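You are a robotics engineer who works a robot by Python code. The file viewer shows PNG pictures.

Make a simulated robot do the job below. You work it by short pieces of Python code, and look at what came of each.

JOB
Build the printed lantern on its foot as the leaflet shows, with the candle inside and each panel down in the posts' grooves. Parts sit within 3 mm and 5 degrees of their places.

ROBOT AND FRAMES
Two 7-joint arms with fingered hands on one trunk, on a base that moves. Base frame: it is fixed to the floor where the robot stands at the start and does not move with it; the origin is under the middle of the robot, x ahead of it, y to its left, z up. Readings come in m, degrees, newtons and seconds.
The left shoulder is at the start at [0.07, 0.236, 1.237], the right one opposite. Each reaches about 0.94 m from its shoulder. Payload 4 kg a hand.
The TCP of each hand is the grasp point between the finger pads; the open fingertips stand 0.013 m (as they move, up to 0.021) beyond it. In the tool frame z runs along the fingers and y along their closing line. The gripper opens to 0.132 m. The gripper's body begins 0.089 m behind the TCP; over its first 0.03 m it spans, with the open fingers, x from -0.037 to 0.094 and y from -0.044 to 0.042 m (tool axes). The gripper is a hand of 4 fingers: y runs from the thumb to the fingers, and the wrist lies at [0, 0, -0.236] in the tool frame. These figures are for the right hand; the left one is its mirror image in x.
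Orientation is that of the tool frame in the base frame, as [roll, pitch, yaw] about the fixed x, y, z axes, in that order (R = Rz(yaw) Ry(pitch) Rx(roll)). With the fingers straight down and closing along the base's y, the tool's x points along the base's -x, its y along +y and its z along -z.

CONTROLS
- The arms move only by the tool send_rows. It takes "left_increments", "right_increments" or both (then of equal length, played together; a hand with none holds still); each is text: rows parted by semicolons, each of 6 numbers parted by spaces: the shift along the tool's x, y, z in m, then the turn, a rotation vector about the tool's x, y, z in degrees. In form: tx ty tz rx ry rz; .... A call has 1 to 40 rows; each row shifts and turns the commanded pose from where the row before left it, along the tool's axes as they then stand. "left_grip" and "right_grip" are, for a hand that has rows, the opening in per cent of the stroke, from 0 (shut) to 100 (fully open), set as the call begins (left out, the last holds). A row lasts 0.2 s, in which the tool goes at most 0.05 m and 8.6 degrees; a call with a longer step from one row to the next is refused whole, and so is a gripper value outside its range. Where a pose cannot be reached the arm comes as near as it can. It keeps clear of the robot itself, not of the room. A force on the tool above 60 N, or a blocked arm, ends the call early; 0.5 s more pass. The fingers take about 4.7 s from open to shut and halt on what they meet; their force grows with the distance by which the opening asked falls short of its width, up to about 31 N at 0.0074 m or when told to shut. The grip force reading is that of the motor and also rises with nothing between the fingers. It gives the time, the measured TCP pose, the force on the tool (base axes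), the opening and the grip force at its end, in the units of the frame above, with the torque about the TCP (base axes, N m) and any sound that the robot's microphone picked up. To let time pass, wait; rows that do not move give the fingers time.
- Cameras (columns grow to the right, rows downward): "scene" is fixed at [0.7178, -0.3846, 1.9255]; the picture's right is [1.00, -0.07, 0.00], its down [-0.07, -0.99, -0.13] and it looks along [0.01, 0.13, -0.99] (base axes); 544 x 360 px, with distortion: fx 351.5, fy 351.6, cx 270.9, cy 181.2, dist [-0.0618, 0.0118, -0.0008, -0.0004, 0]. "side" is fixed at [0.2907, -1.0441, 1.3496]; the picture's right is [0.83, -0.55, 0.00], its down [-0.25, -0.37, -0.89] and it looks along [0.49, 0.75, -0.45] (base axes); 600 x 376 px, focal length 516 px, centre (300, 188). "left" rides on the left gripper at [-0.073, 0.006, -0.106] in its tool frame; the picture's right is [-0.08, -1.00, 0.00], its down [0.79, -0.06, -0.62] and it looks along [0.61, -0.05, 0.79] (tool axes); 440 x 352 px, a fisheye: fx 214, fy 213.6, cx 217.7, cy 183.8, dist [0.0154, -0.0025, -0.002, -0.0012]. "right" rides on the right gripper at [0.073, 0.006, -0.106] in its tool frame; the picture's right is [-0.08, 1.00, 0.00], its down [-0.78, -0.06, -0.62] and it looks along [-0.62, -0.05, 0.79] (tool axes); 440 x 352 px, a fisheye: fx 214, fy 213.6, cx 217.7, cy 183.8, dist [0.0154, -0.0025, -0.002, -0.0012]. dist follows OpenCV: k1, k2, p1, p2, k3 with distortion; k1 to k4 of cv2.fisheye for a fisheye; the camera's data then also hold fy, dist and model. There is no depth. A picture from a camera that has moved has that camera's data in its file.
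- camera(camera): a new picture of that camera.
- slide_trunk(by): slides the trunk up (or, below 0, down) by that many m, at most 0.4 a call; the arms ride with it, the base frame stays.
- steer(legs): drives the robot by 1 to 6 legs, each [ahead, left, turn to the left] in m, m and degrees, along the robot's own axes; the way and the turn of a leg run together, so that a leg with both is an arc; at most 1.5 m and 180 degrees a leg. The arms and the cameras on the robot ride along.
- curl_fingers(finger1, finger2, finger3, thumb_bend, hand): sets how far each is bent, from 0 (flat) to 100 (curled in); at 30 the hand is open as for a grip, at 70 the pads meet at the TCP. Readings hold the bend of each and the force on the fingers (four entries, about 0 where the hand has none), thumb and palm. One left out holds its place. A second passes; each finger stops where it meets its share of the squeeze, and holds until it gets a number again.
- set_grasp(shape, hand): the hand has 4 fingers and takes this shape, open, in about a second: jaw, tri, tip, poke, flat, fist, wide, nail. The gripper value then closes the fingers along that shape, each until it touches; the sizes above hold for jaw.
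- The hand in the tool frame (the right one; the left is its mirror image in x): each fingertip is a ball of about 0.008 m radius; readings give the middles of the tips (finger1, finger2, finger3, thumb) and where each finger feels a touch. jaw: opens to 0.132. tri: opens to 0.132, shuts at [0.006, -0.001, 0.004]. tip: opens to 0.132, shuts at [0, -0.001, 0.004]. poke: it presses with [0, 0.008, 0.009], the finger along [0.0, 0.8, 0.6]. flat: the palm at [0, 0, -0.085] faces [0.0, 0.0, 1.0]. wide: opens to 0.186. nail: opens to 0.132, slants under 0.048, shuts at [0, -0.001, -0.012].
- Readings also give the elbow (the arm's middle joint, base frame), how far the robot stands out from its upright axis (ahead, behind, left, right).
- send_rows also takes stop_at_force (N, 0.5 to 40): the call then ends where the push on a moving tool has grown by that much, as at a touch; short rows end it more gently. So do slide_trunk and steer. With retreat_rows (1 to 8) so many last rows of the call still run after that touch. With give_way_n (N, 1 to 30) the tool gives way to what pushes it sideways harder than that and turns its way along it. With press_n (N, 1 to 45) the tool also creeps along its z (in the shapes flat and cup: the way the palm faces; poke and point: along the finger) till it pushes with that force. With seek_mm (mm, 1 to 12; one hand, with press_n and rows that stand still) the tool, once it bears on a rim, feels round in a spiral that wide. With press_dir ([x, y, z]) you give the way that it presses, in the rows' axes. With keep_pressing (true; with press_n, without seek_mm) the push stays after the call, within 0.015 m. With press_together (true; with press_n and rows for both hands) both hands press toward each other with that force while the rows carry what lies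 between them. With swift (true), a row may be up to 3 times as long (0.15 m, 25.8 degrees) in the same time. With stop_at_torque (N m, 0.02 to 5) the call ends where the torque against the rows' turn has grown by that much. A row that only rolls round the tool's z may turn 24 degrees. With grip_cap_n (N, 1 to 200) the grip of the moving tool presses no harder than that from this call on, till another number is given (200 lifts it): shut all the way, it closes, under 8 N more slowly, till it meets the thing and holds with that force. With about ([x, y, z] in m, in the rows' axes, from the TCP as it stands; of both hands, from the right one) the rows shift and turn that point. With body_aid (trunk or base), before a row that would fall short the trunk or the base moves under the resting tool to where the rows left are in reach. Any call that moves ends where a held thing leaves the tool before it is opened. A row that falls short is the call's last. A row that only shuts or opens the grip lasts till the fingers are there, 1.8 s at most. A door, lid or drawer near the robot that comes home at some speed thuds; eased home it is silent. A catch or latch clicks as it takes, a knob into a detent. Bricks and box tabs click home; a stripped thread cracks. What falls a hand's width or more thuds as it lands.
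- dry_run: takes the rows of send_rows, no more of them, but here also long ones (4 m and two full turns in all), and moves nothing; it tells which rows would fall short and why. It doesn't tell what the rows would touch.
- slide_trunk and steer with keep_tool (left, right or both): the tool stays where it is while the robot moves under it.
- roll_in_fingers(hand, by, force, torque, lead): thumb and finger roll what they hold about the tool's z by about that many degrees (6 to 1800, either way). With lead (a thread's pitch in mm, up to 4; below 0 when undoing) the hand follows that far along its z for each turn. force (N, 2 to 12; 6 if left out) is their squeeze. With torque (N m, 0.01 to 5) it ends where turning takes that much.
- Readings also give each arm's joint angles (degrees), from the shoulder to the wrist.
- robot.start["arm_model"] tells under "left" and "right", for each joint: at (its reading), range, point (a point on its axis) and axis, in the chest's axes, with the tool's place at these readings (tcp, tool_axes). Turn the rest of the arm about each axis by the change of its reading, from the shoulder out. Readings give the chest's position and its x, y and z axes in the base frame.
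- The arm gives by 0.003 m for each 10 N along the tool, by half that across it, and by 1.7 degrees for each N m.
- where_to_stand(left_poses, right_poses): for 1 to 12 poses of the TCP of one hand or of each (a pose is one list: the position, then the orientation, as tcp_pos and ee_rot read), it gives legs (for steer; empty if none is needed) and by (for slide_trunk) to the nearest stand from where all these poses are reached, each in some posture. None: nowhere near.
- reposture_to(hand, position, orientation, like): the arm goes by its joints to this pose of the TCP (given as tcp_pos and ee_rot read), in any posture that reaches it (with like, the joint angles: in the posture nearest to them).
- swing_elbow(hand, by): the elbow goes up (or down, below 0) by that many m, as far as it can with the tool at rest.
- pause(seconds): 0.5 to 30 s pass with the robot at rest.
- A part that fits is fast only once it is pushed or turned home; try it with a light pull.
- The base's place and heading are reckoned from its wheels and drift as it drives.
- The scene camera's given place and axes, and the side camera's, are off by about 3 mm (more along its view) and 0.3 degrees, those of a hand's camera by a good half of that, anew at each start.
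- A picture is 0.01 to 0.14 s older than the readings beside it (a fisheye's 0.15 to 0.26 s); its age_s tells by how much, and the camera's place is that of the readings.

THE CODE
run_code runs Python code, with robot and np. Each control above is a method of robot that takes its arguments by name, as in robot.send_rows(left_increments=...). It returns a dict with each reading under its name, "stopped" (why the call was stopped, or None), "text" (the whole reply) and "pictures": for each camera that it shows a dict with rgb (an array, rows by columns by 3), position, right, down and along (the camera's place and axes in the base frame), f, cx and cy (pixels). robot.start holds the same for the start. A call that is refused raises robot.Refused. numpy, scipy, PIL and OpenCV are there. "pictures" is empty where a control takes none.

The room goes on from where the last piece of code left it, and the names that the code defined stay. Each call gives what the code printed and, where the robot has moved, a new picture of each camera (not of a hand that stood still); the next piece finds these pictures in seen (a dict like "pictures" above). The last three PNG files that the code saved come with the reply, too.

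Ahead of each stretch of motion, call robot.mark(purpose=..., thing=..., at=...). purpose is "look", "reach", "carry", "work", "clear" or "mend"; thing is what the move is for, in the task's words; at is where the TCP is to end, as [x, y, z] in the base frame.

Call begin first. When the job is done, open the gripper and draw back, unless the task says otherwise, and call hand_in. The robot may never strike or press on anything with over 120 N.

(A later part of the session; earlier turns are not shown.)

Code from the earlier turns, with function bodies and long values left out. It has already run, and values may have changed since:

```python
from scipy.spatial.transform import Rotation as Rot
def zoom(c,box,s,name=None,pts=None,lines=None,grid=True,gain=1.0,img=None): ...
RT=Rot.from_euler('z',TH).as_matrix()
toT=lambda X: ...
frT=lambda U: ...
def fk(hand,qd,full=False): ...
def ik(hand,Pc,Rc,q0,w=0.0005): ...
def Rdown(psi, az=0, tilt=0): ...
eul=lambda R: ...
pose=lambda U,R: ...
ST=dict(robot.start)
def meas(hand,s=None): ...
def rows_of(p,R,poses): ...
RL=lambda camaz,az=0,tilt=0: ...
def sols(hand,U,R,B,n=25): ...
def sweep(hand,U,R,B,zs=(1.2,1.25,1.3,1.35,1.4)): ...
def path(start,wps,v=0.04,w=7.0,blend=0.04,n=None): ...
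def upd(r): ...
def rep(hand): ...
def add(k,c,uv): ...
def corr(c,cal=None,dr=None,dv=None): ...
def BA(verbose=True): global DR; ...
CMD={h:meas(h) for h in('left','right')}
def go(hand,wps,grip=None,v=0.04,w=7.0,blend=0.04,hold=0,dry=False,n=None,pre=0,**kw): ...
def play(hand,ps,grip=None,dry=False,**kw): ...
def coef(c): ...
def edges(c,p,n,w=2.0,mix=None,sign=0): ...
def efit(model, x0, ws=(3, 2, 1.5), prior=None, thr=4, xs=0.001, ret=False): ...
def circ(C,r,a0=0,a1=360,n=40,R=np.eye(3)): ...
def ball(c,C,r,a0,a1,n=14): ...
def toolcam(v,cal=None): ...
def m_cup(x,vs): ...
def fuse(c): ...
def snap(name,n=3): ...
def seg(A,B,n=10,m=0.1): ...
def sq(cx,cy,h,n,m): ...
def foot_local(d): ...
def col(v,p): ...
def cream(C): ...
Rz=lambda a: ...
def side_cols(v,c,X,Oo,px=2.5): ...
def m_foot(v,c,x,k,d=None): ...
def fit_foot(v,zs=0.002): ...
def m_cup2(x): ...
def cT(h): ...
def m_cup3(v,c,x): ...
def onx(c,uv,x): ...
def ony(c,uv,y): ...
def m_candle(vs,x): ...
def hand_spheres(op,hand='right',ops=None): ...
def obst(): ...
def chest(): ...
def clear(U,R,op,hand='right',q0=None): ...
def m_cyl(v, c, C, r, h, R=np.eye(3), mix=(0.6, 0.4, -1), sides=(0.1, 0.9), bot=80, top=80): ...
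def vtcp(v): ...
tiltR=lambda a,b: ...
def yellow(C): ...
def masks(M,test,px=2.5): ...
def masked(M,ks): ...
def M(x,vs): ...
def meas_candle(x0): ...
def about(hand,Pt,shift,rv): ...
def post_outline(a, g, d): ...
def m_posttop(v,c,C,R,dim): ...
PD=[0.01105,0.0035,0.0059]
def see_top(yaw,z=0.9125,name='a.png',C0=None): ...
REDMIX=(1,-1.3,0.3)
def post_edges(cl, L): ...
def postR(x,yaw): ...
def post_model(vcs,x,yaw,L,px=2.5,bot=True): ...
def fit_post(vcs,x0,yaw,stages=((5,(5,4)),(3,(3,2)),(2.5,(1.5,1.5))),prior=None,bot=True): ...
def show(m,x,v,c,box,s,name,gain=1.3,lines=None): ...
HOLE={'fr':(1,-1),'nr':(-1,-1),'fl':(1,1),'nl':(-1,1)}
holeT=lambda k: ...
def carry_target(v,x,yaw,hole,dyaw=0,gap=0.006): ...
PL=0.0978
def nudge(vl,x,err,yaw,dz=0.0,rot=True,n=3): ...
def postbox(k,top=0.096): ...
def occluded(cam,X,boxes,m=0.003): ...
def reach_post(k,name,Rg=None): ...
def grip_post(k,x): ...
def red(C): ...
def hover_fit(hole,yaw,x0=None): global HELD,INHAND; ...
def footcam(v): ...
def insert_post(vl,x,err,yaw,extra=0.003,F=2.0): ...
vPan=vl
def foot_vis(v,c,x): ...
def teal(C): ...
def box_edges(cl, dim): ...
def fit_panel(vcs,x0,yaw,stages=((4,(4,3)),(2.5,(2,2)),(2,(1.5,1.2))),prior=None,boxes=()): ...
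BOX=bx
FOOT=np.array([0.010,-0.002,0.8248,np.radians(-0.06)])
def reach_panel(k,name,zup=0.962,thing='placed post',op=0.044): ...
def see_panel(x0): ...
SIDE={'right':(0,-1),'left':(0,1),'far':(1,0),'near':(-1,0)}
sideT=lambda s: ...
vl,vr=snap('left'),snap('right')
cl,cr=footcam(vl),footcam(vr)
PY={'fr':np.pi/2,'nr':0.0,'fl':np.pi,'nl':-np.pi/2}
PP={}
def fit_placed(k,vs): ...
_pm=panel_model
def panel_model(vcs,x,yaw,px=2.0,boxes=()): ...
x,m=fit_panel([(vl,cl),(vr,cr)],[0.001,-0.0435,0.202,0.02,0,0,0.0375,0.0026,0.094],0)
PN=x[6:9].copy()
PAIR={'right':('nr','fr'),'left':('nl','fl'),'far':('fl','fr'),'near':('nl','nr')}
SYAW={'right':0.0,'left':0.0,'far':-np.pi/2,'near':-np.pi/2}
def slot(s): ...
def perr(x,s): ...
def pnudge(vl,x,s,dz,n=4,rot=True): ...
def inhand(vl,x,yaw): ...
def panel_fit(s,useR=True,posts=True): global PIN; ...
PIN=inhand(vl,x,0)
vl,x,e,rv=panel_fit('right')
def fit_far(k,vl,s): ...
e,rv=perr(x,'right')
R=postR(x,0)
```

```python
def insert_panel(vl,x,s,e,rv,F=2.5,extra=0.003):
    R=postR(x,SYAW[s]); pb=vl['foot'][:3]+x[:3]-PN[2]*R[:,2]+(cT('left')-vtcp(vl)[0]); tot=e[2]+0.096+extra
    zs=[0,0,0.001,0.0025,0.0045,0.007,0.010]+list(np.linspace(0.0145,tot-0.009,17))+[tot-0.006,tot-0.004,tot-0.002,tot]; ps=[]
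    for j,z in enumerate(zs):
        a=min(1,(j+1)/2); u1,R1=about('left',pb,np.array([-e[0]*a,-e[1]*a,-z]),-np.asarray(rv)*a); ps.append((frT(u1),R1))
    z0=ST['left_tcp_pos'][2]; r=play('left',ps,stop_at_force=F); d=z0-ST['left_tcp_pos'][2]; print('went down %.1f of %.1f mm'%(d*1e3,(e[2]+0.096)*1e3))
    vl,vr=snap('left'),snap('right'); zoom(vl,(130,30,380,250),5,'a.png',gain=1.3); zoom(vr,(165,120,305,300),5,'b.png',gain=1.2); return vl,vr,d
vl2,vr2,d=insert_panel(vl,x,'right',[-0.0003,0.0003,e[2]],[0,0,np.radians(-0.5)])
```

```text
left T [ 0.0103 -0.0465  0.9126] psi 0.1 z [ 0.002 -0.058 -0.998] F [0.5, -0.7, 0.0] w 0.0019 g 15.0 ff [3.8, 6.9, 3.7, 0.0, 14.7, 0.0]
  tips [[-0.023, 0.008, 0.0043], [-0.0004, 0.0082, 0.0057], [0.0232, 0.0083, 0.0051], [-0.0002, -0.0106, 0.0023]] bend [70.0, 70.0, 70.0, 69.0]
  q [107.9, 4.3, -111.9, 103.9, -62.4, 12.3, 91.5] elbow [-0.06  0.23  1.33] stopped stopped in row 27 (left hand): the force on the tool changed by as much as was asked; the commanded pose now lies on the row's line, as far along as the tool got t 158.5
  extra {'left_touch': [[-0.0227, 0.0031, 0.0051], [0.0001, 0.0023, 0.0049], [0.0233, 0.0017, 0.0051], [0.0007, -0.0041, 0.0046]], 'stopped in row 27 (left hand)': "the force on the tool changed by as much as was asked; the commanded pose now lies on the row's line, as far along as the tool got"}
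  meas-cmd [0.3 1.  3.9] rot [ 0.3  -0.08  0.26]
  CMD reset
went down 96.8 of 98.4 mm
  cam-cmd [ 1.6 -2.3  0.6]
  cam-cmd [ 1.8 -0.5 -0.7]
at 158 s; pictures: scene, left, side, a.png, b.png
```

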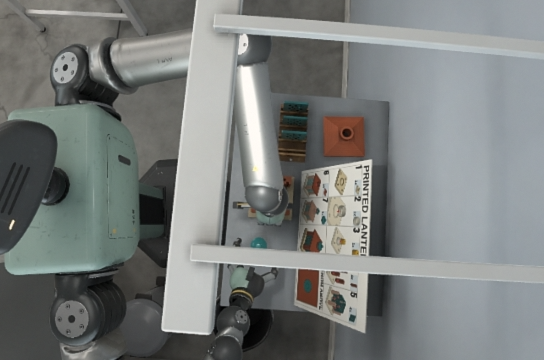

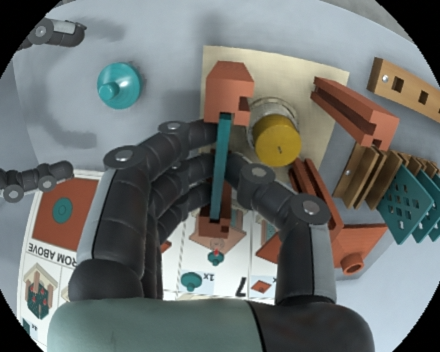

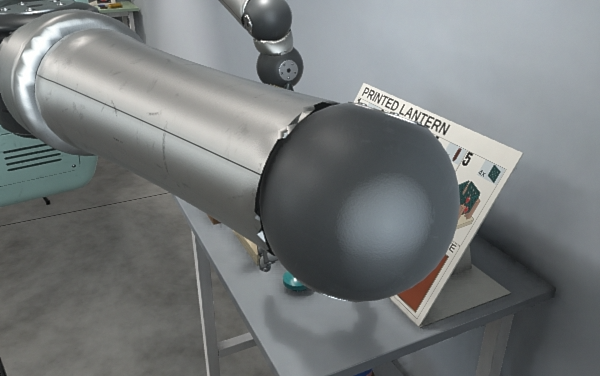

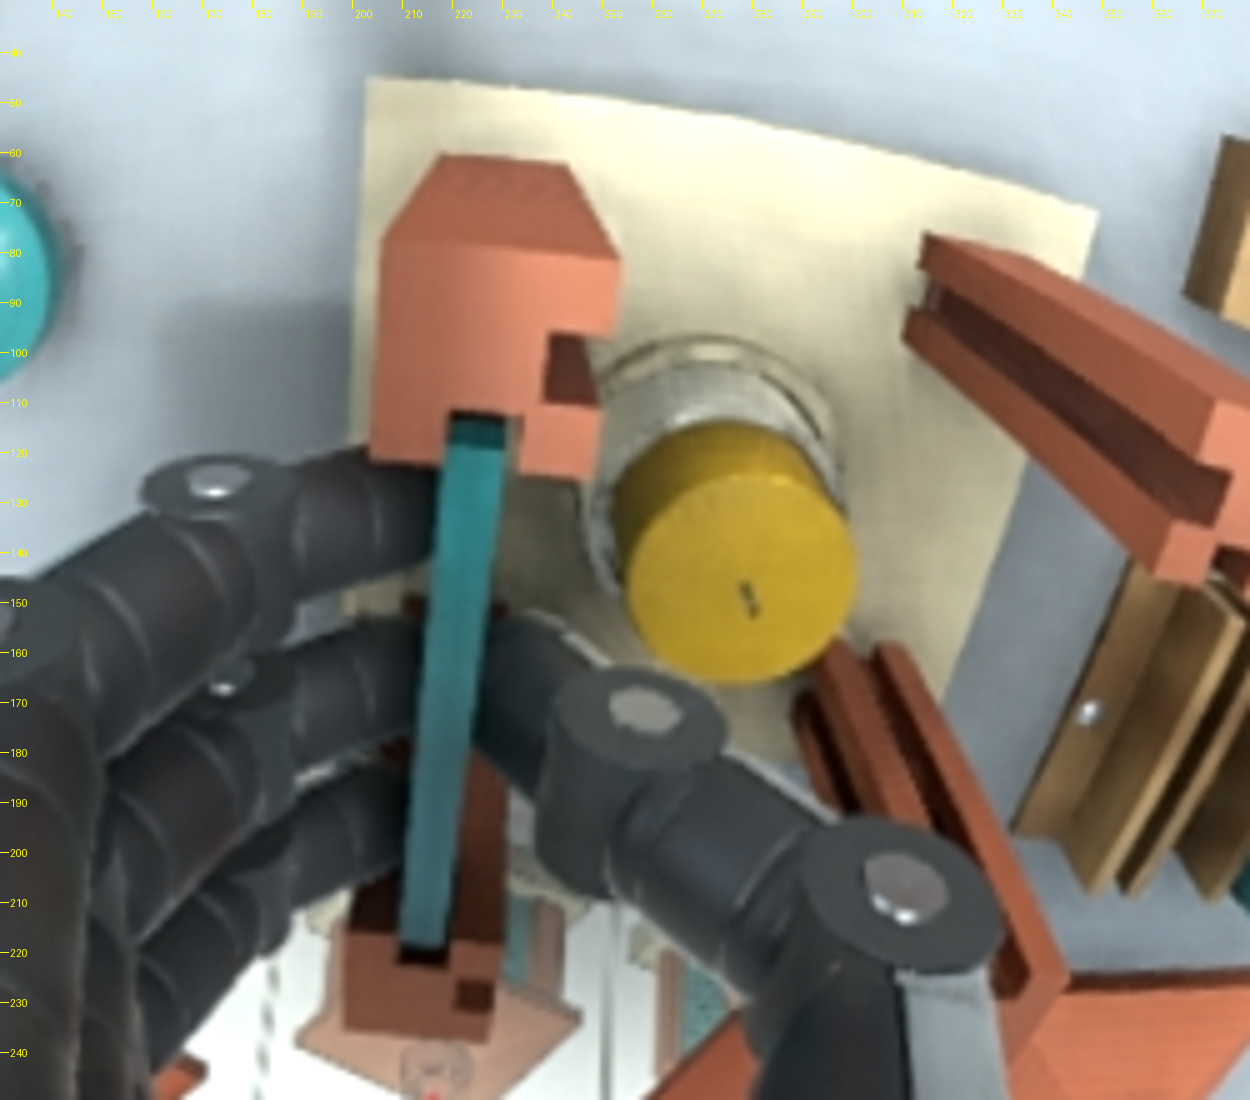

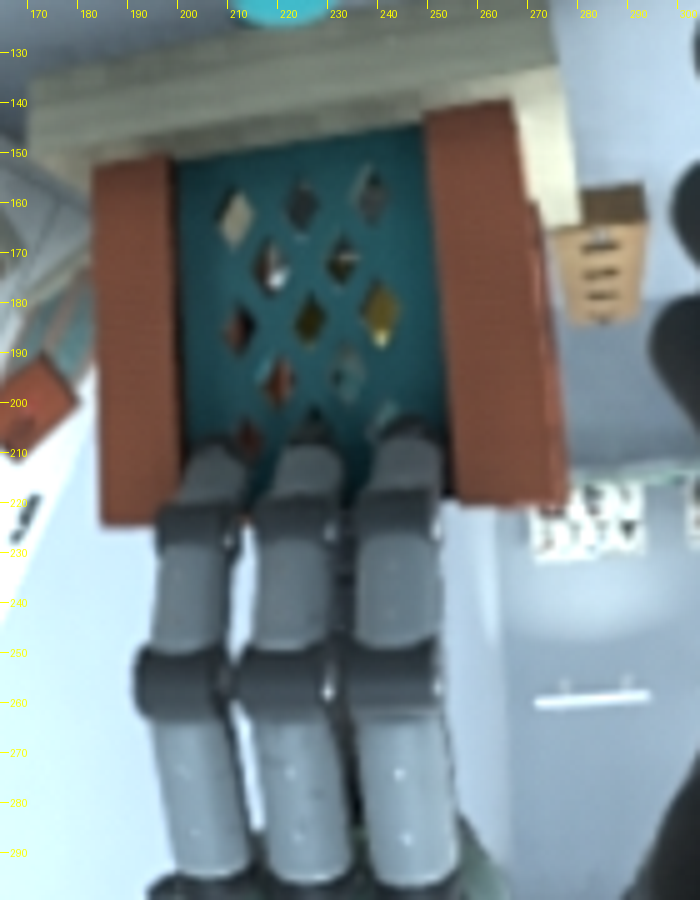

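```python
def panelbox(s):
    c=np.array(SIDE[s])*0.044; h=np.array([0.038,0.003]) if s in('right','left') else np.array([0.003,0.038]); return (np.r_[c-h,0],np.r_[c+h,0.094])
BOX.append(panelbox('right'))
def see_panel(x0):
    v=snap('left'); v['held']=True; c=corr(v); pt,Rt=vtcp(v)
    x,m=fit_panel([(v,c)],x0,0,stages=((6,(6,4)),(4,(3,3)),(2.5,(2,2)),(2,(1.5,1.2))),prior=lambda x:[x[4]/0.0005])
    e=(x[:3]-pt)@Rt; print('in tool',(e*1e3).round(1)); R=postR(x,0)
    show(m,x,v,c,(150,50,290,240),6,'c.png'); return v,x,e
def reach_panel(k,name):
    P0=np.array([0.0655,[0.1438,0.1898,0.2359,0.282][k],0.8972]); ug=P0+[0.0005,-0.001,-0.0045]; Rg=RL(179.6); u0=cT('left'); R0=CMD['left'][1]
    robot.mark(purpose='clear',thing='placed panel',at=[float(t) for t in frT([u0[0],u0[1],0.95])])
    go('left',[],hold=1,grip=0.024)
    robot.mark(purpose='reach',thing=name,at=[float(t) for t in frT(ug)])
    go('left',[([u0[0],u0[1],0.962],R0),([ug[0],ug[1],0.953],Rg),(ug,Rg)],v=0.03,w=8,blend=0.025)
    return see_panel(list(P0)+[0,0,0])
def grip_panel(v,x,e):
    d=e-[0,-0.0003,-0.0042]; assert np.abs(d).max()<0.005
    if np.abs(d).max()>0.0013: go('left',[(cT('left')+vtcp(v)[1]@d,CMD['left'][1])],n=2)
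    go('left',[],hold=1,grip=0,grip_cap_n=15)
    return see_panel(list(x[:3])+[0,0,0])
v,x,e=reach_panel(1,'second panel')
v,x,e=grip_panel(v,x,e)
```

```text
left T [ 0.0103 -0.0465  0.9125] psi 0.1 z [ 0.002 -0.058 -0.998] F [-0.5, 0.3, -0.4] w 0.0226 g 0.1 ff [0.1, 0.0, 0.0, 0.0, 0.0, 0.0]
  tips [[-0.0233, 0.0206, 0.0047], [0.0004, 0.0201, 0.0058], [0.0231, 0.0203, 0.0052], [0.0, -0.0222, 0.0041]] bend [63.0, 63.0, 63.0, 63.0]
  q [107.9, 4.3, -112.0, 103.9, -62.4, 12.3, 91.5] elbow [-0.06  0.23  1.33] stopped None t 159.9
  extra {'left_mean force': [-0.04, -0.08, 0.44], 'right_mean force': [-0.07, -0.1, -0.02]}
  meas-cmd [ 0.   0.  -0.1] rot [ 0.3  -0.08  0.26]
left T [0.0653 0.1891 0.8957] psi 0.1 z [ 0.002  0.002 -1.   ] F [0.3, -0.5, 0.2] w 0.0232 g 0.0 ff [0.0, 0.0, 0.0, 0.1, 0.1, 0.0]
  tips [[-0.0233, 0.0206, 0.0047], [0.0004, 0.0201, 0.0058], [0.0231, 0.0203, 0.0052], [0.0, -0.0222, 0.0041]] bend [63.0, 63.0, 63.0, 63.0]
  q [110.5, 29.7, -125.0, 103.0, -62.3, 11.7, 62.7] elbow [-0.12  0.38  1.33] stopped None t 163.0
  meas-cmd [-0.7  0.3  3. ] rot [ 0.1 -0.1  0.5]
  cam-cmd [0.4 1.3 2.8]
panel top [ 65.8 189.1 895.1] tilt/yaw [1.1 0.  0.3] bottom [ 65.8 190.9 802.5] [] rms 0.55 118 [0.1 0.1 0.2 1.4 0.5 1.4]
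in tool [-0.1  0.7  0.5]
left T [0.0654 0.1881 0.8892] psi 0.1 z [ 0.003  0.002 -1.   ] F [0.1, 0.8, -0.1] w 0.0232 g 0.0 ff [0.1, 0.0, 0.0, 0.1, 0.0, 0.0]
  tips [[-0.0233, 0.0206, 0.0047], [0.0004, 0.0201, 0.0058], [0.0231, 0.0203, 0.0052], [0.0, -0.0222, 0.0041]] bend [63.0, 63.0, 63.0, 63.0]
  q [109.8, 29.5, -125.1, 103.0, -61.9, 11.0, 62.9] elbow [-0.11  0.38  1.33] stopped None t 163.7
  meas-cmd [-0.6  0.3  1.2] rot [ 0.1 -0.2  0.5]
left T [0.0653 0.1881 0.8892] psi 0.1 z [ 0.003  0.002 -1.   ] F [-0.2, 0.3, 0.1] w 0.0004 g 14.3 ff [4.8, 4.9, 4.3, 0.0, 13.7, 0.0]
  tips [[-0.0231, 0.0091, 0.0046], [-0.0001, 0.0085, 0.0061], [0.0227, 0.0084, 0.0048], [-0.0001, -0.0099, 0.0036]] bend [70.0, 70.0, 70.0, 70.0]
  q [109.8, 29.5, -125.1, 103.0, -61.9, 11.0, 62.9] elbow [-0.11  0.38  1.33] stopped None t 165.2
  extra {'left_mean force': [-0.12, 0.16, -0.01], 'left_touch': [[-0.0232, 0.0026, 0.0051], [0.0002, 0.0024, 0.0053], [0.0235, 0.0022, 0.0051], [-0.0004, -0.0041, 0.0037]], 'right_mean force': [0.06, -0.03, -0.05]}
  meas-cmd [-0.7  0.3  1.2] rot [ 0.1 -0.2  0.5]
  cam-cmd [-0.2 -0.6  1.8]
panel top [ 65.7 188.3 898.9] tilt/yaw [ 1.6 -0.   0.6] bottom [ 65.7 190.9 806.2] [] rms 0.63 121 [0.1 0.1 0.2 1.3 0.5 1.4]
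in tool [ 0.1 -0.5 -9.2]
at 165 s; pictures: scene, left, side, c.png
```

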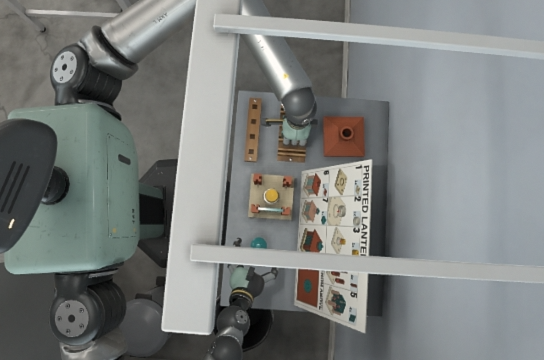

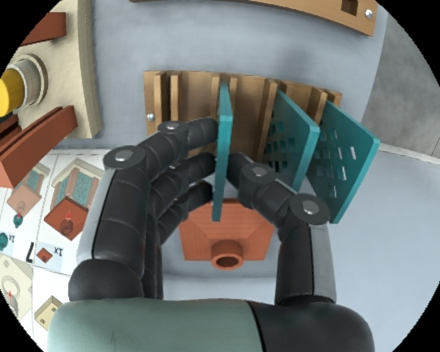

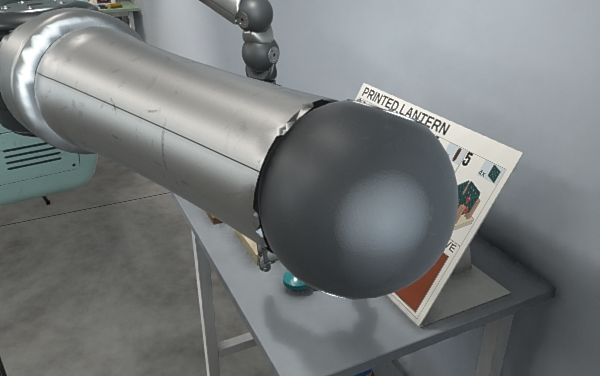

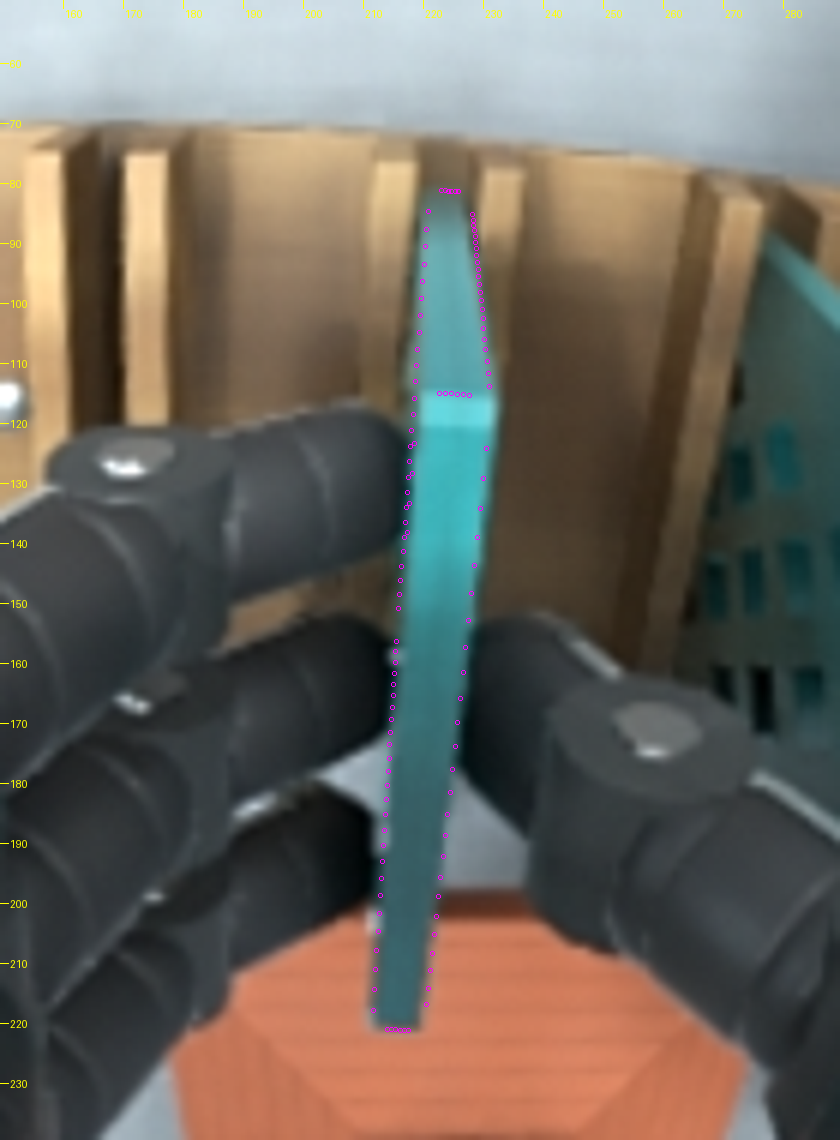

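```python
def carry_panel(name,s,e,tilt=3.2,gap=0.006):
    global PIN
    robot.mark(purpose='carry',thing=name,at=[float(t) for t in frT(sideT(s)+[0,0,0.089])])
    u0=cT('left'); R0=CMD['left'][1]; Rt=Rz(SYAW[s])@tiltR(np.radians(-tilt),0)@RT.T@RL(180); PIN=(np.array([e[0],0.0002,e[2]]),Rt.T@Rz(SYAW[s]))
    uh=sideT(s)+[0,0,0.096+PN[2]+gap]-Rt@PIN[0]+[0,-0.0012,0]; Rh=Rz(np.radians(-0.2))@RT@Rt; zc=uh[2]+0.016
    go('left',[([u0[0],u0[1],0.94],R0),([u0[0],u0[1],zc],R0),([uh[0],uh[1],zc],Rh),(uh,Rh)],v=0.026,w=8,blend=0.035)
carry_panel('second panel','left',[0.0005,0,-0.008])
vl,x,e,rv=panel_fit('left'); PP['fl']=fit_far('fl',vl,'left'); e,rv=perr(x,'left')
```

```text
left T [0.0078 0.0412 1.0123] psi 359.9 z [ 0.003 -0.058 -0.998] F [-1.1, -0.8, -0.6] w 0.0005 g 14.7 ff [5.1, 5.4, 4.7, 0.1, 15.2, 0.1]
  tips [[-0.0231, 0.0091, 0.0046], [-0.0001, 0.0085, 0.0061], [0.0227, 0.0084, 0.0048], [-0.0001, -0.0099, 0.0036]] bend [70.0, 70.0, 70.0, 70.0]
  q [119.5, 19.9, -108.5, 113.6, -67.9, 22.1, 86.2] elbow [-0.11  0.32  1.39] stopped None t 168.3
  extra {'left_touch': [[-0.0224, 0.0028, 0.0053], [0.001, 0.002, 0.0046], [0.0233, 0.0035, 0.0046], [0.0002, -0.0047, 0.0039]]}
  meas-cmd [-1.7  0.7  0.8] rot [-0.1 -0.2  0.1]
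  cam-cmd [-0.1  1.4  1.2]
  cam-cmd [ 2.1 -0.1 -0.6]
foot [ 0.0095 -0.0022  0.8194] yaw -0.10 rms 0.19 52 [0.1  0.11 0.64 1.79]
rightcam shift [-0.2  0.1  0.9  0.1] 0.13 53
panel top [ -1.7  43.6 204.3] tilt/yaw [-0.4  1.9 -0.7] bottom [ -4.9  43.  111.7] [] rms 0.29 99 [0.1 0.  0.2 2.5 1.4 1.6]
panel top [1.000e-01 4.360e+01 2.005e+02] tilt/yaw [-0.3 -0.2 -0.7] bottom [  0.4  43.2 107.8] [] rms 0.25 181 [0.1 0.  0.1 1.7 1.5 1.6]
nl post top [-44.1  44.9  95. ] tilt/yaw [-0.  -0.   0.7] L 97.8 shoulder [-44.   44.9  -2.8] rms 0.31 100 [0.1 0.1 0.8 0.8 0.8 8.3]
in hand [ 1.   0.6 -7.4]
BOTTOM - slot [ 0.7 -0.9 12.4] rot [-0.3 -0.2  0.6]
far post not seen
BOTTOM - slot [ 0.7 -0.9 12.4] rot [-0.3 -0.2  0.6]
at 168 s; pictures: scene, left, side, a.png, b.png
```

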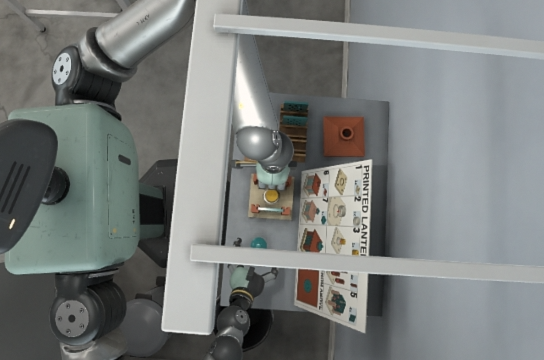

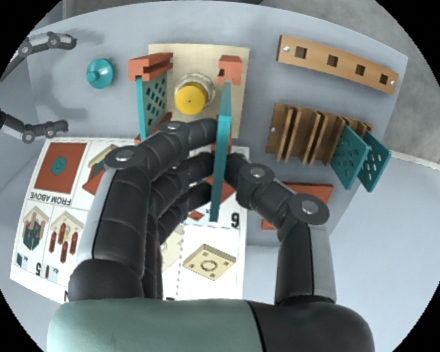

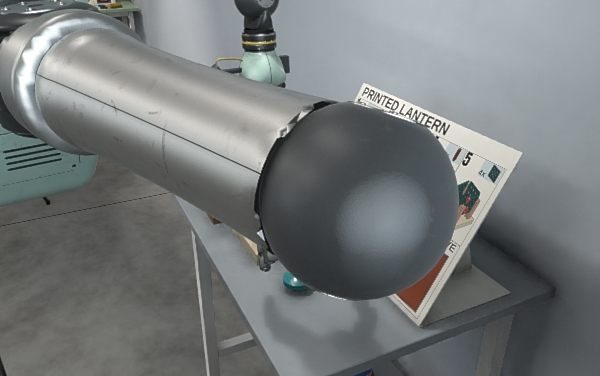

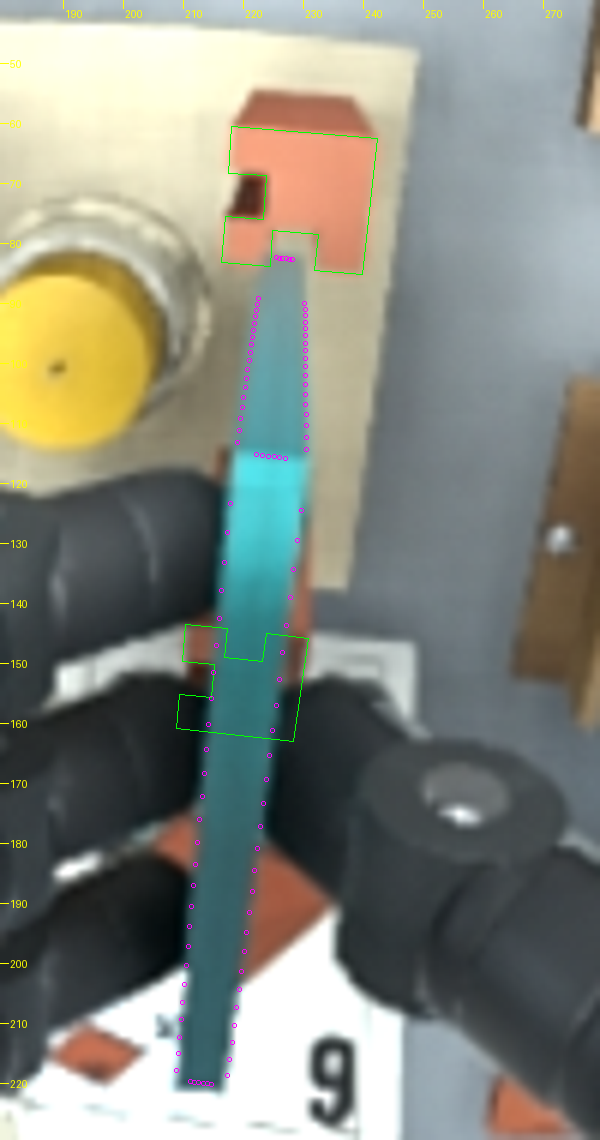

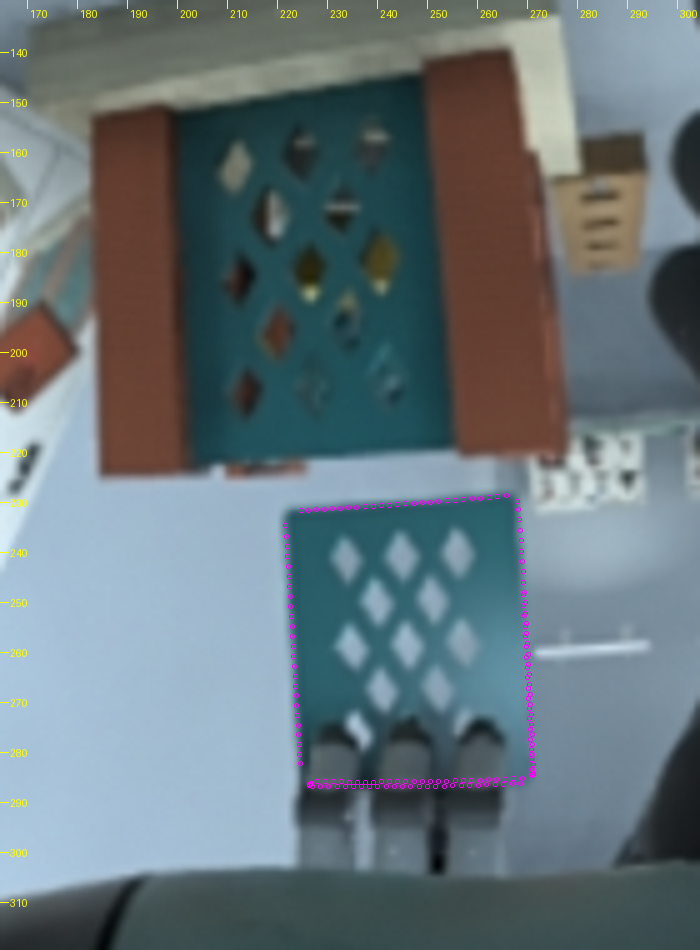

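```python
pnudge(vl,x,'left',0.003,n=4,rot=False)
vl,x,e,rv=panel_fit('left'); PP['fl']=fit_far('fl',vl,'left'); e,rv=perr(x,'left')
def detail(vl,x,s):
    R=postR(x,SYAW[s]); zoom(vl['fc'],(195,50,255,170),10,'a.png',gain=1.4,lines=[np.c_[post_outline(*PD)[list(range(12))+[0]],np.zeros(13)]@postR(PP[k],PY[k]).T+PP[k][:3] for k in PAIR[s]]+[(np.array([[-1,-1,-1],[1,-1,-1],[1,1,-1],[-1,1,-1],[-1,-1,-1]])*PN)@R.T+x[:3]])
detail(vl,x,'left')
```

```text
BOTTOM - slot [ 0.7 -0.9 12.4] rot [-0.3 -0.2  0.6]
left T [0.0076 0.0426 1.0033] psi 359.9 z [ 0.003 -0.058 -0.998] F [0.2, 1.6, -1.7] w 0.0005 g 15.0 ff [5.1, 5.4, 4.8, 0.1, 15.3, 0.0]
  tips [[-0.0231, 0.0091, 0.0046], [-0.0001, 0.0085, 0.0061], [0.0227, 0.0084, 0.0048], [-0.0001, -0.0099, 0.0036]] bend [70.0, 70.0, 70.0, 70.0]
  q [119.4, 19.7, -109.9, 114.1, -66.4, 21.2, 86.6] elbow [-0.11  0.32  1.39] stopped None t 169.2
  extra {'left_touch': [[-0.0231, 0.0026, 0.0041], [-0.0002, 0.0014, 0.0057], [0.023, 0.0028, 0.006], [-0.0005, -0.0041, 0.0038]]}
  meas-cmd [-1.3  1.2  1.2] rot [-0.1 -0.2  0.1]
  cam-cmd [-0.2  1.7  2.1]
  cam-cmd [ 1.8 -0.5 -0.6]
foot [ 0.011  -0.0011  0.821 ] yaw -0.23 rms 0.18 52 [0.1  0.1  0.63 1.81]
rightcam shift [-0.2  0.1  1.   0. ] 0.16 53
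panel top [ -2.6  43.7 191.9] tilt/yaw [-0.5 -0.  -0.6] bottom [-2.6 42.9 99.2] [] rms 0.24 103 [0.1 0.  0.2 1.8 1.3 1.5]
panel top [ -1.9  43.7 190.2] tilt/yaw [-0.4 -0.4 -0.6] bottom [-1.3 43.  97.6] [] rms 0.34 176 [0.1 0.  0.1 1.8 2.  1.5]
nl post top [-44.1  44.8  95.8] tilt/yaw [ 0.  -0.  -0.3] L 97.8 shoulder [-44.1  44.8  -2. ] rms 0.19 100 [0.1 0.  0.3 0.5 0.7 7. ]
in hand [ 1.1  0.6 -7.3]
BOTTOM - slot [-1.  -1.   1.7] rot [-0.4 -0.4  0.6]
fl lateral 43.3 -> 43.8 rms 0.13 [4, 5]
BOTTOM - slot [-1.  -1.3  1.7] rot [-0.4 -0.4  0.2]
at 169 s; pictures: scene, left, side, b.png, a.png
```

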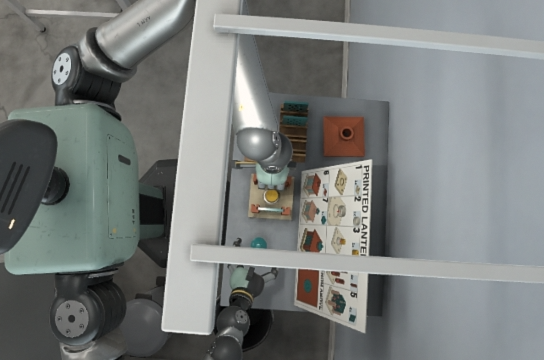

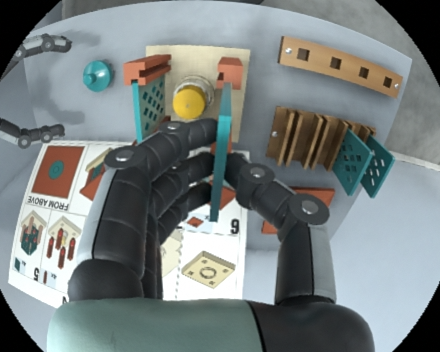

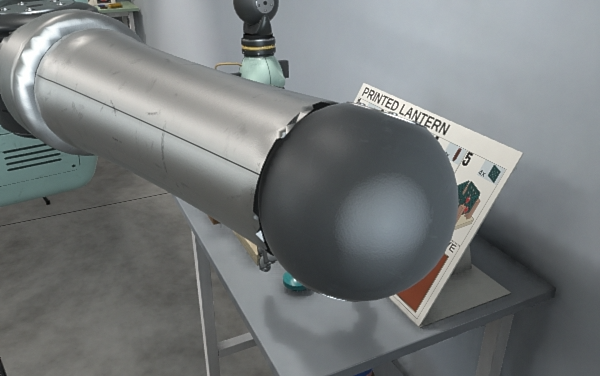

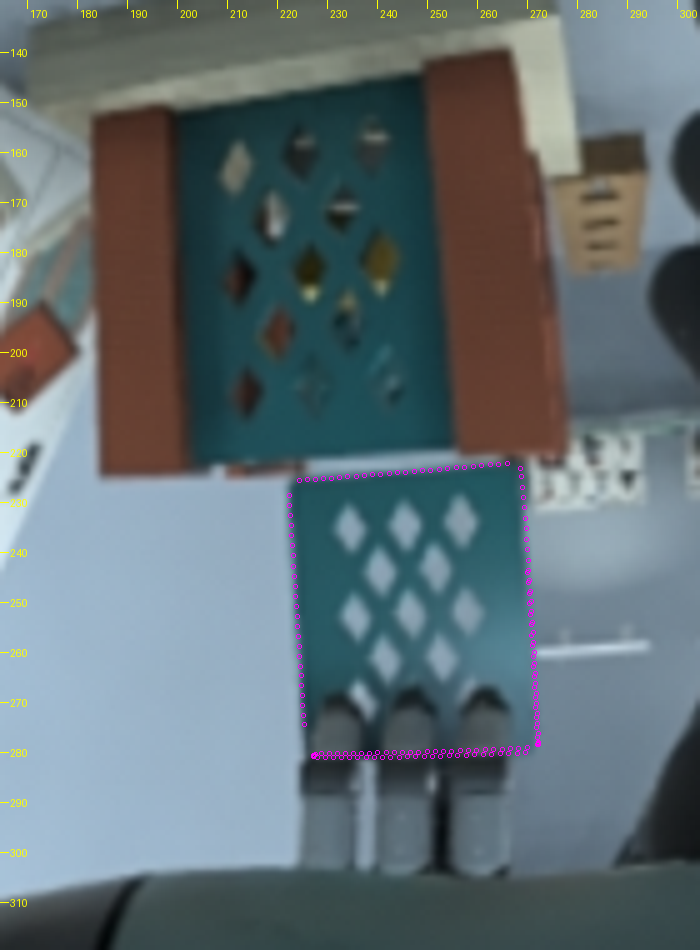

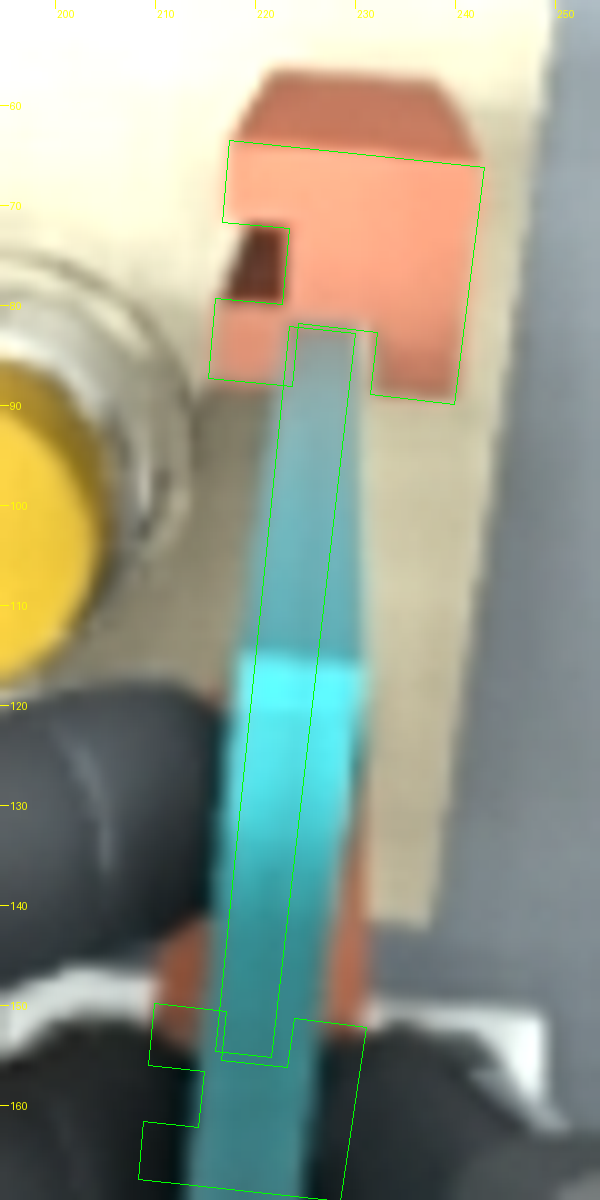

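```python
pnudge(vl,x,'left',0.0015,n=2,rot=False)
vl,x,e,rv=panel_fit('left'); PP['fl']=fit_far('fl',vl,'left'); e,rv=perr(x,'left'); detail(vl,x,'left')
if abs(e[1])<0.0008 and abs(e[0])<0.0015:
    vl2,vr2,d=insert_panel(vl,x,'left',e*[0.7,0.7,1],[0,0,0])
```

```text
BOTTOM - slot [-1.  -1.3  1.7] rot [-0.4 -0.4  0.2]
left T [0.009  0.044  1.0036] psi 359.9 z [ 0.003 -0.058 -0.998] F [0.3, -0.1, -0.3] w 0.0005 g 15.0 ff [5.1, 5.4, 4.8, 0.1, 15.3, 0.0]
  tips [[-0.0231, 0.0091, 0.0046], [-0.0001, 0.0085, 0.0061], [0.0227, 0.0084, 0.0048], [-0.0001, -0.0099, 0.0036]] bend [70.0, 70.0, 70.0, 70.0]
  q [119.3, 19.9, -110.0, 114.1, -66.4, 21.1, 86.4] elbow [-0.11  0.32  1.39] stopped None t 169.9
  extra {'left_touch': [[-0.023, 0.0022, 0.0044], [0.0003, 0.002, 0.0049], [0.0234, 0.0034, 0.005], [0.0002, -0.0041, 0.0047]]}
  meas-cmd [-0.9  1.3  1.7] rot [-0.1 -0.2  0.1]
  cam-cmd [-0.7  0.6  1.6]
  cam-cmd [ 1.9 -0.4 -0.6]
foot [ 0.0113 -0.002   0.8249] yaw -0.17 rms 0.18 52 [0.1  0.1  0.6  1.78]
rightcam shift [-0.2  0.1  0.9  0. ] 0.17 54
panel top [ -1.9  45.3 188. ] tilt/yaw [-0.3 -0.1 -0.6] bottom [-1.7 44.9 95.3] [] rms 0.18 102 [0.1 0.  0.2 1.9 1.4 1.4]
panel top [ -1.7  45.3 187.6] tilt/yaw [-0.3 -0.3 -0.6] bottom [-1.2 44.8 95. ] [] rms 0.26 155 [0.1 0.  0.1 1.8 1.6 1.4]
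nl post top [-44.1  44.7  95.7] tilt/yaw [ 0.  -0.   0.9] L 97.8 shoulder [-44.   44.7  -2.1] rms 0.20 100 [0.1 0.  0.4 0.5 1.1 6.9]
in hand [ 0.5  0.7 -8.8]
BOTTOM - slot [-0.9  0.5 -0.9] rot [-0.3 -0.3  0.1]
fl lateral 43.8 -> 43.6 rms 0.49 [4]
BOTTOM - slot [-0.9  0.7 -0.9] rot [-0.3 -0.3  0.3]
left T [0.0096 0.0427 0.9103] psi 359.9 z [ 0.003 -0.058 -0.998] F [0.2, -0.3, -0.7] w 0.0006 g 15.5 ff [4.7, 5.9, 4.9, 0.1, 15.2, 0.0]
  tips [[-0.0232, 0.0082, 0.0057], [-0.0001, 0.0085, 0.0061], [0.0231, 0.0087, 0.0047], [-0.0001, -0.0099, 0.0036]] bend [70.0, 70.0, 70.0, 70.0]
  q [109.3, 17.8, -116.0, 112.3, -61.4, 9.7, 85.0] elbow [-0.08  0.31  1.34] stopped stopped in row 27 (left hand): the force on the tool changed by as much as was asked; the commanded pose now lies on the row's line, as far along as the tool got t 175.9
  extra {'left_touch': [[-0.0228, 0.0012, 0.005], [0.0003, 0.0021, 0.0055], [0.0231, 0.0031, 0.0051], [-0.0003, -0.0032, 0.0043]], 'stopped in row 27 (left hand)': "the force on the tool changed by as much as was asked; the commanded pose now lies on the row's line, as far along as the tool got"}
  meas-cmd [-0.9  0.4  6.5] rot [-0.1 -0.2  0.1]
  CMD reset
went down 93.3 of 95.1 mm
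  cam-cmd [ 0.7  1.6 -1.1]
  cam-cmd [ 1.9 -0.4 -0.7]
at 176 s; pictures: scene, left, side, a.png, b.png
```

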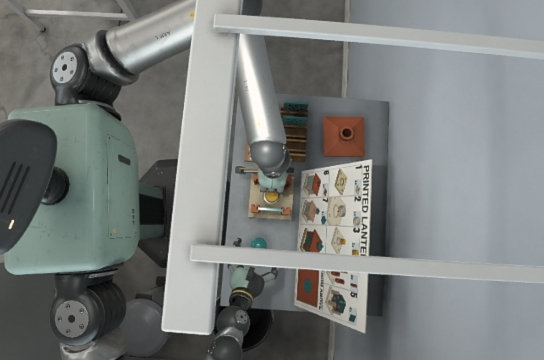

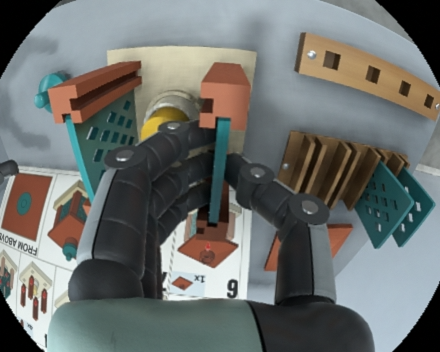

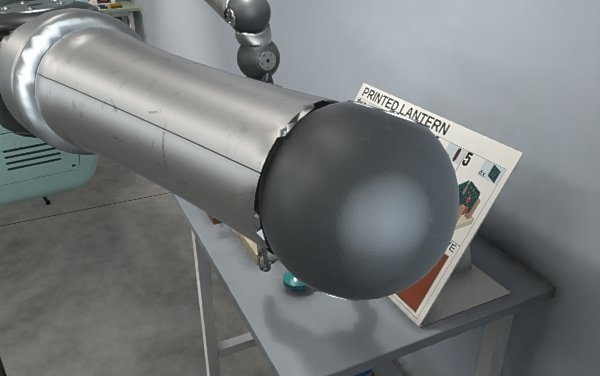

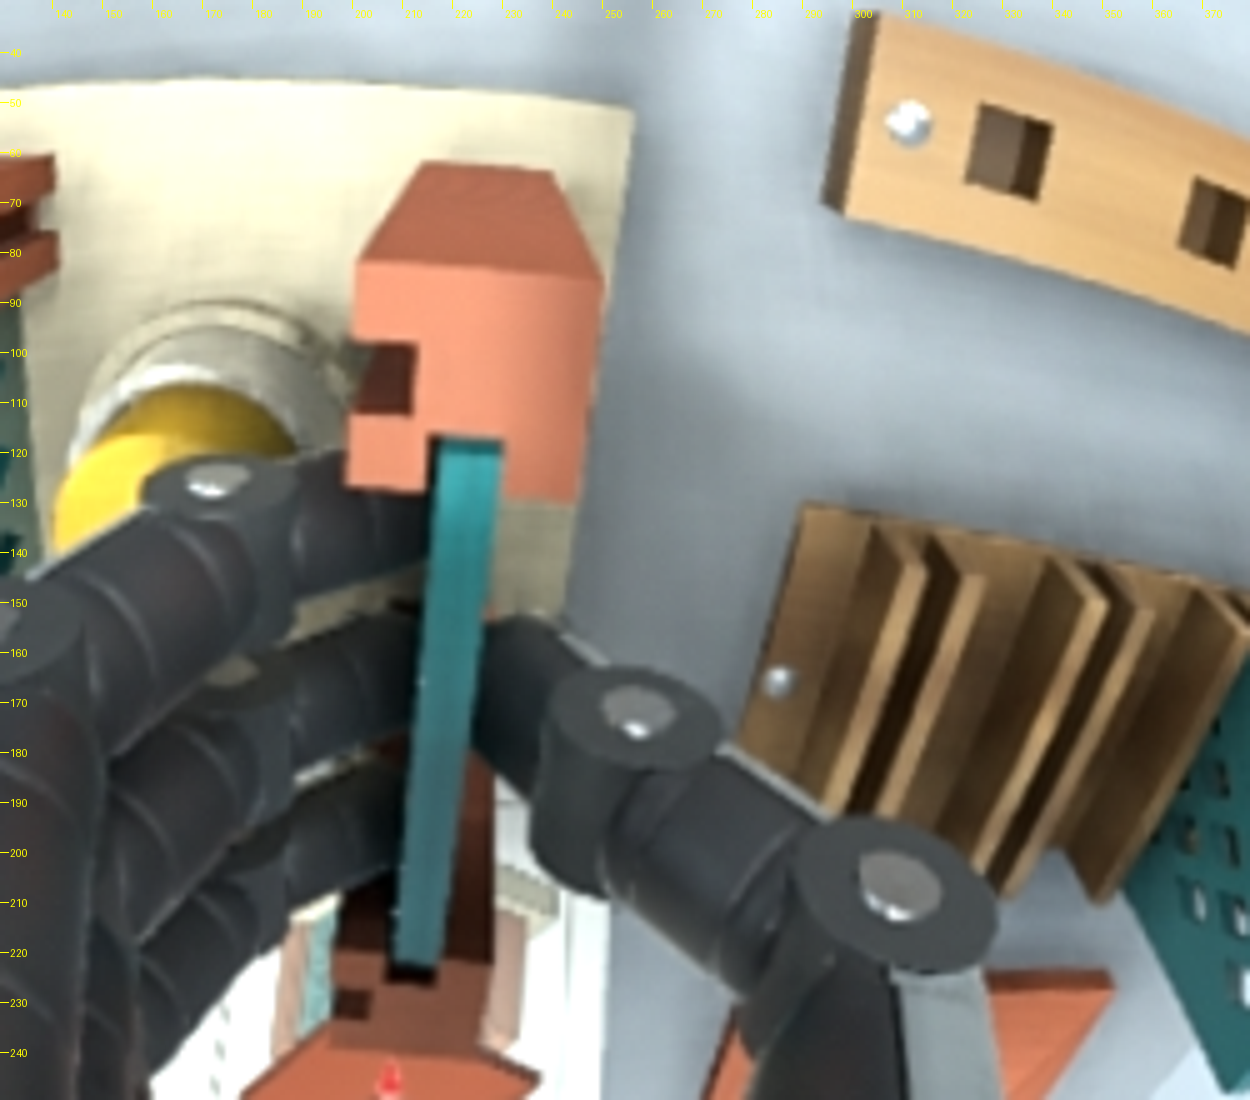

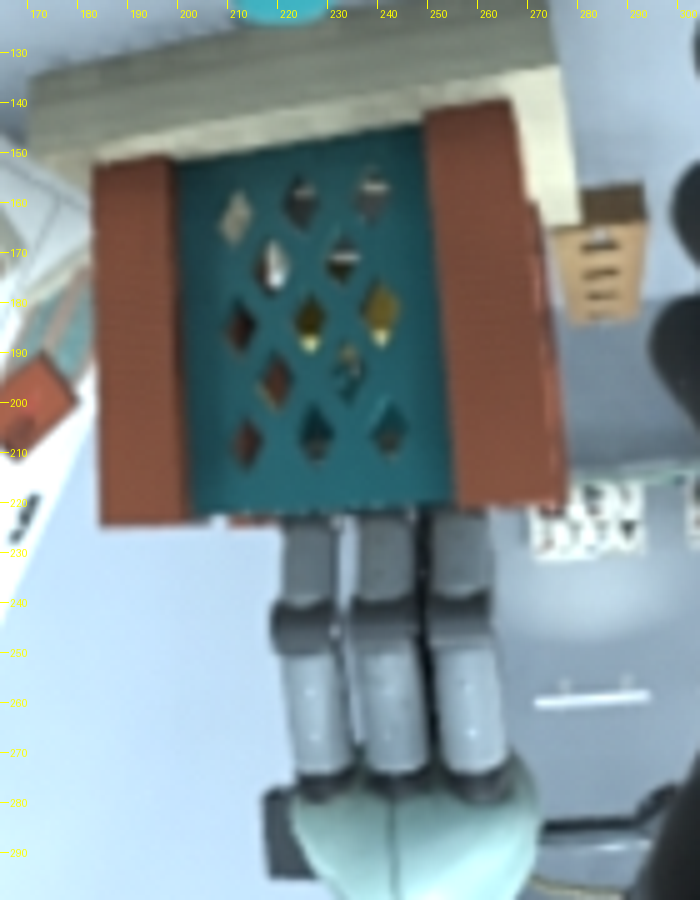

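```python
print(PAIR,SYAW,PP,FOOT,len(BOX))
print(cT('left'))
```

```text
{'right': ('nr', 'fr'), 'left': ('nl', 'fl'), 'far': ('fl', 'fr'), 'near': ('nl', 'nr')} {'right': 0.0, 'left': 0.0, 'far': -1.5707963267948966, 'near': -1.5707963267948966} {'nr': array([-0.04414951, -0.04268852,  0.09584153, -0.00429802, -0.00024505,
        0.00805565]), 'nl': array([-4.40989310e-02,  4.47126515e-02,  9.57058936e-02,  9.89687998e-06,
       -7.20611629e-04,  1.55397650e-02]), 'fl': array([ 4.35671291e-02,  4.35569847e-02,  9.59482124e-02,  8.37030064e-05,
        3.70943930e-05, -1.54358913e-02]), 'fr': array([ 0.0451    , -0.04289296,  0.09560485, -0.00050778,  0.00016102,
        0.00243304])} [ 0.01      -0.002      0.8248    -0.0010472] 6
[0.0095941  0.04269711 0.9103    ]
at 176 s; pictures: none, as the robot has not moved
```

```python
vs=snap('scene'); vl=snap('left'); vr=snap('right')
zoom(vs,(150,0,420,240),4,'a.png'); zoom(vl,(0,0,440,352),2.5,'b.png'); zoom(vr,(0,0,440,352),2.5,'c.png')
```

```text
  cam-cmd [ 0.7  1.6 -1.1]
  cam-cmd [ 1.9 -0.4 -0.7]
at 176 s; pictures: a.png, b.png, c.png
```

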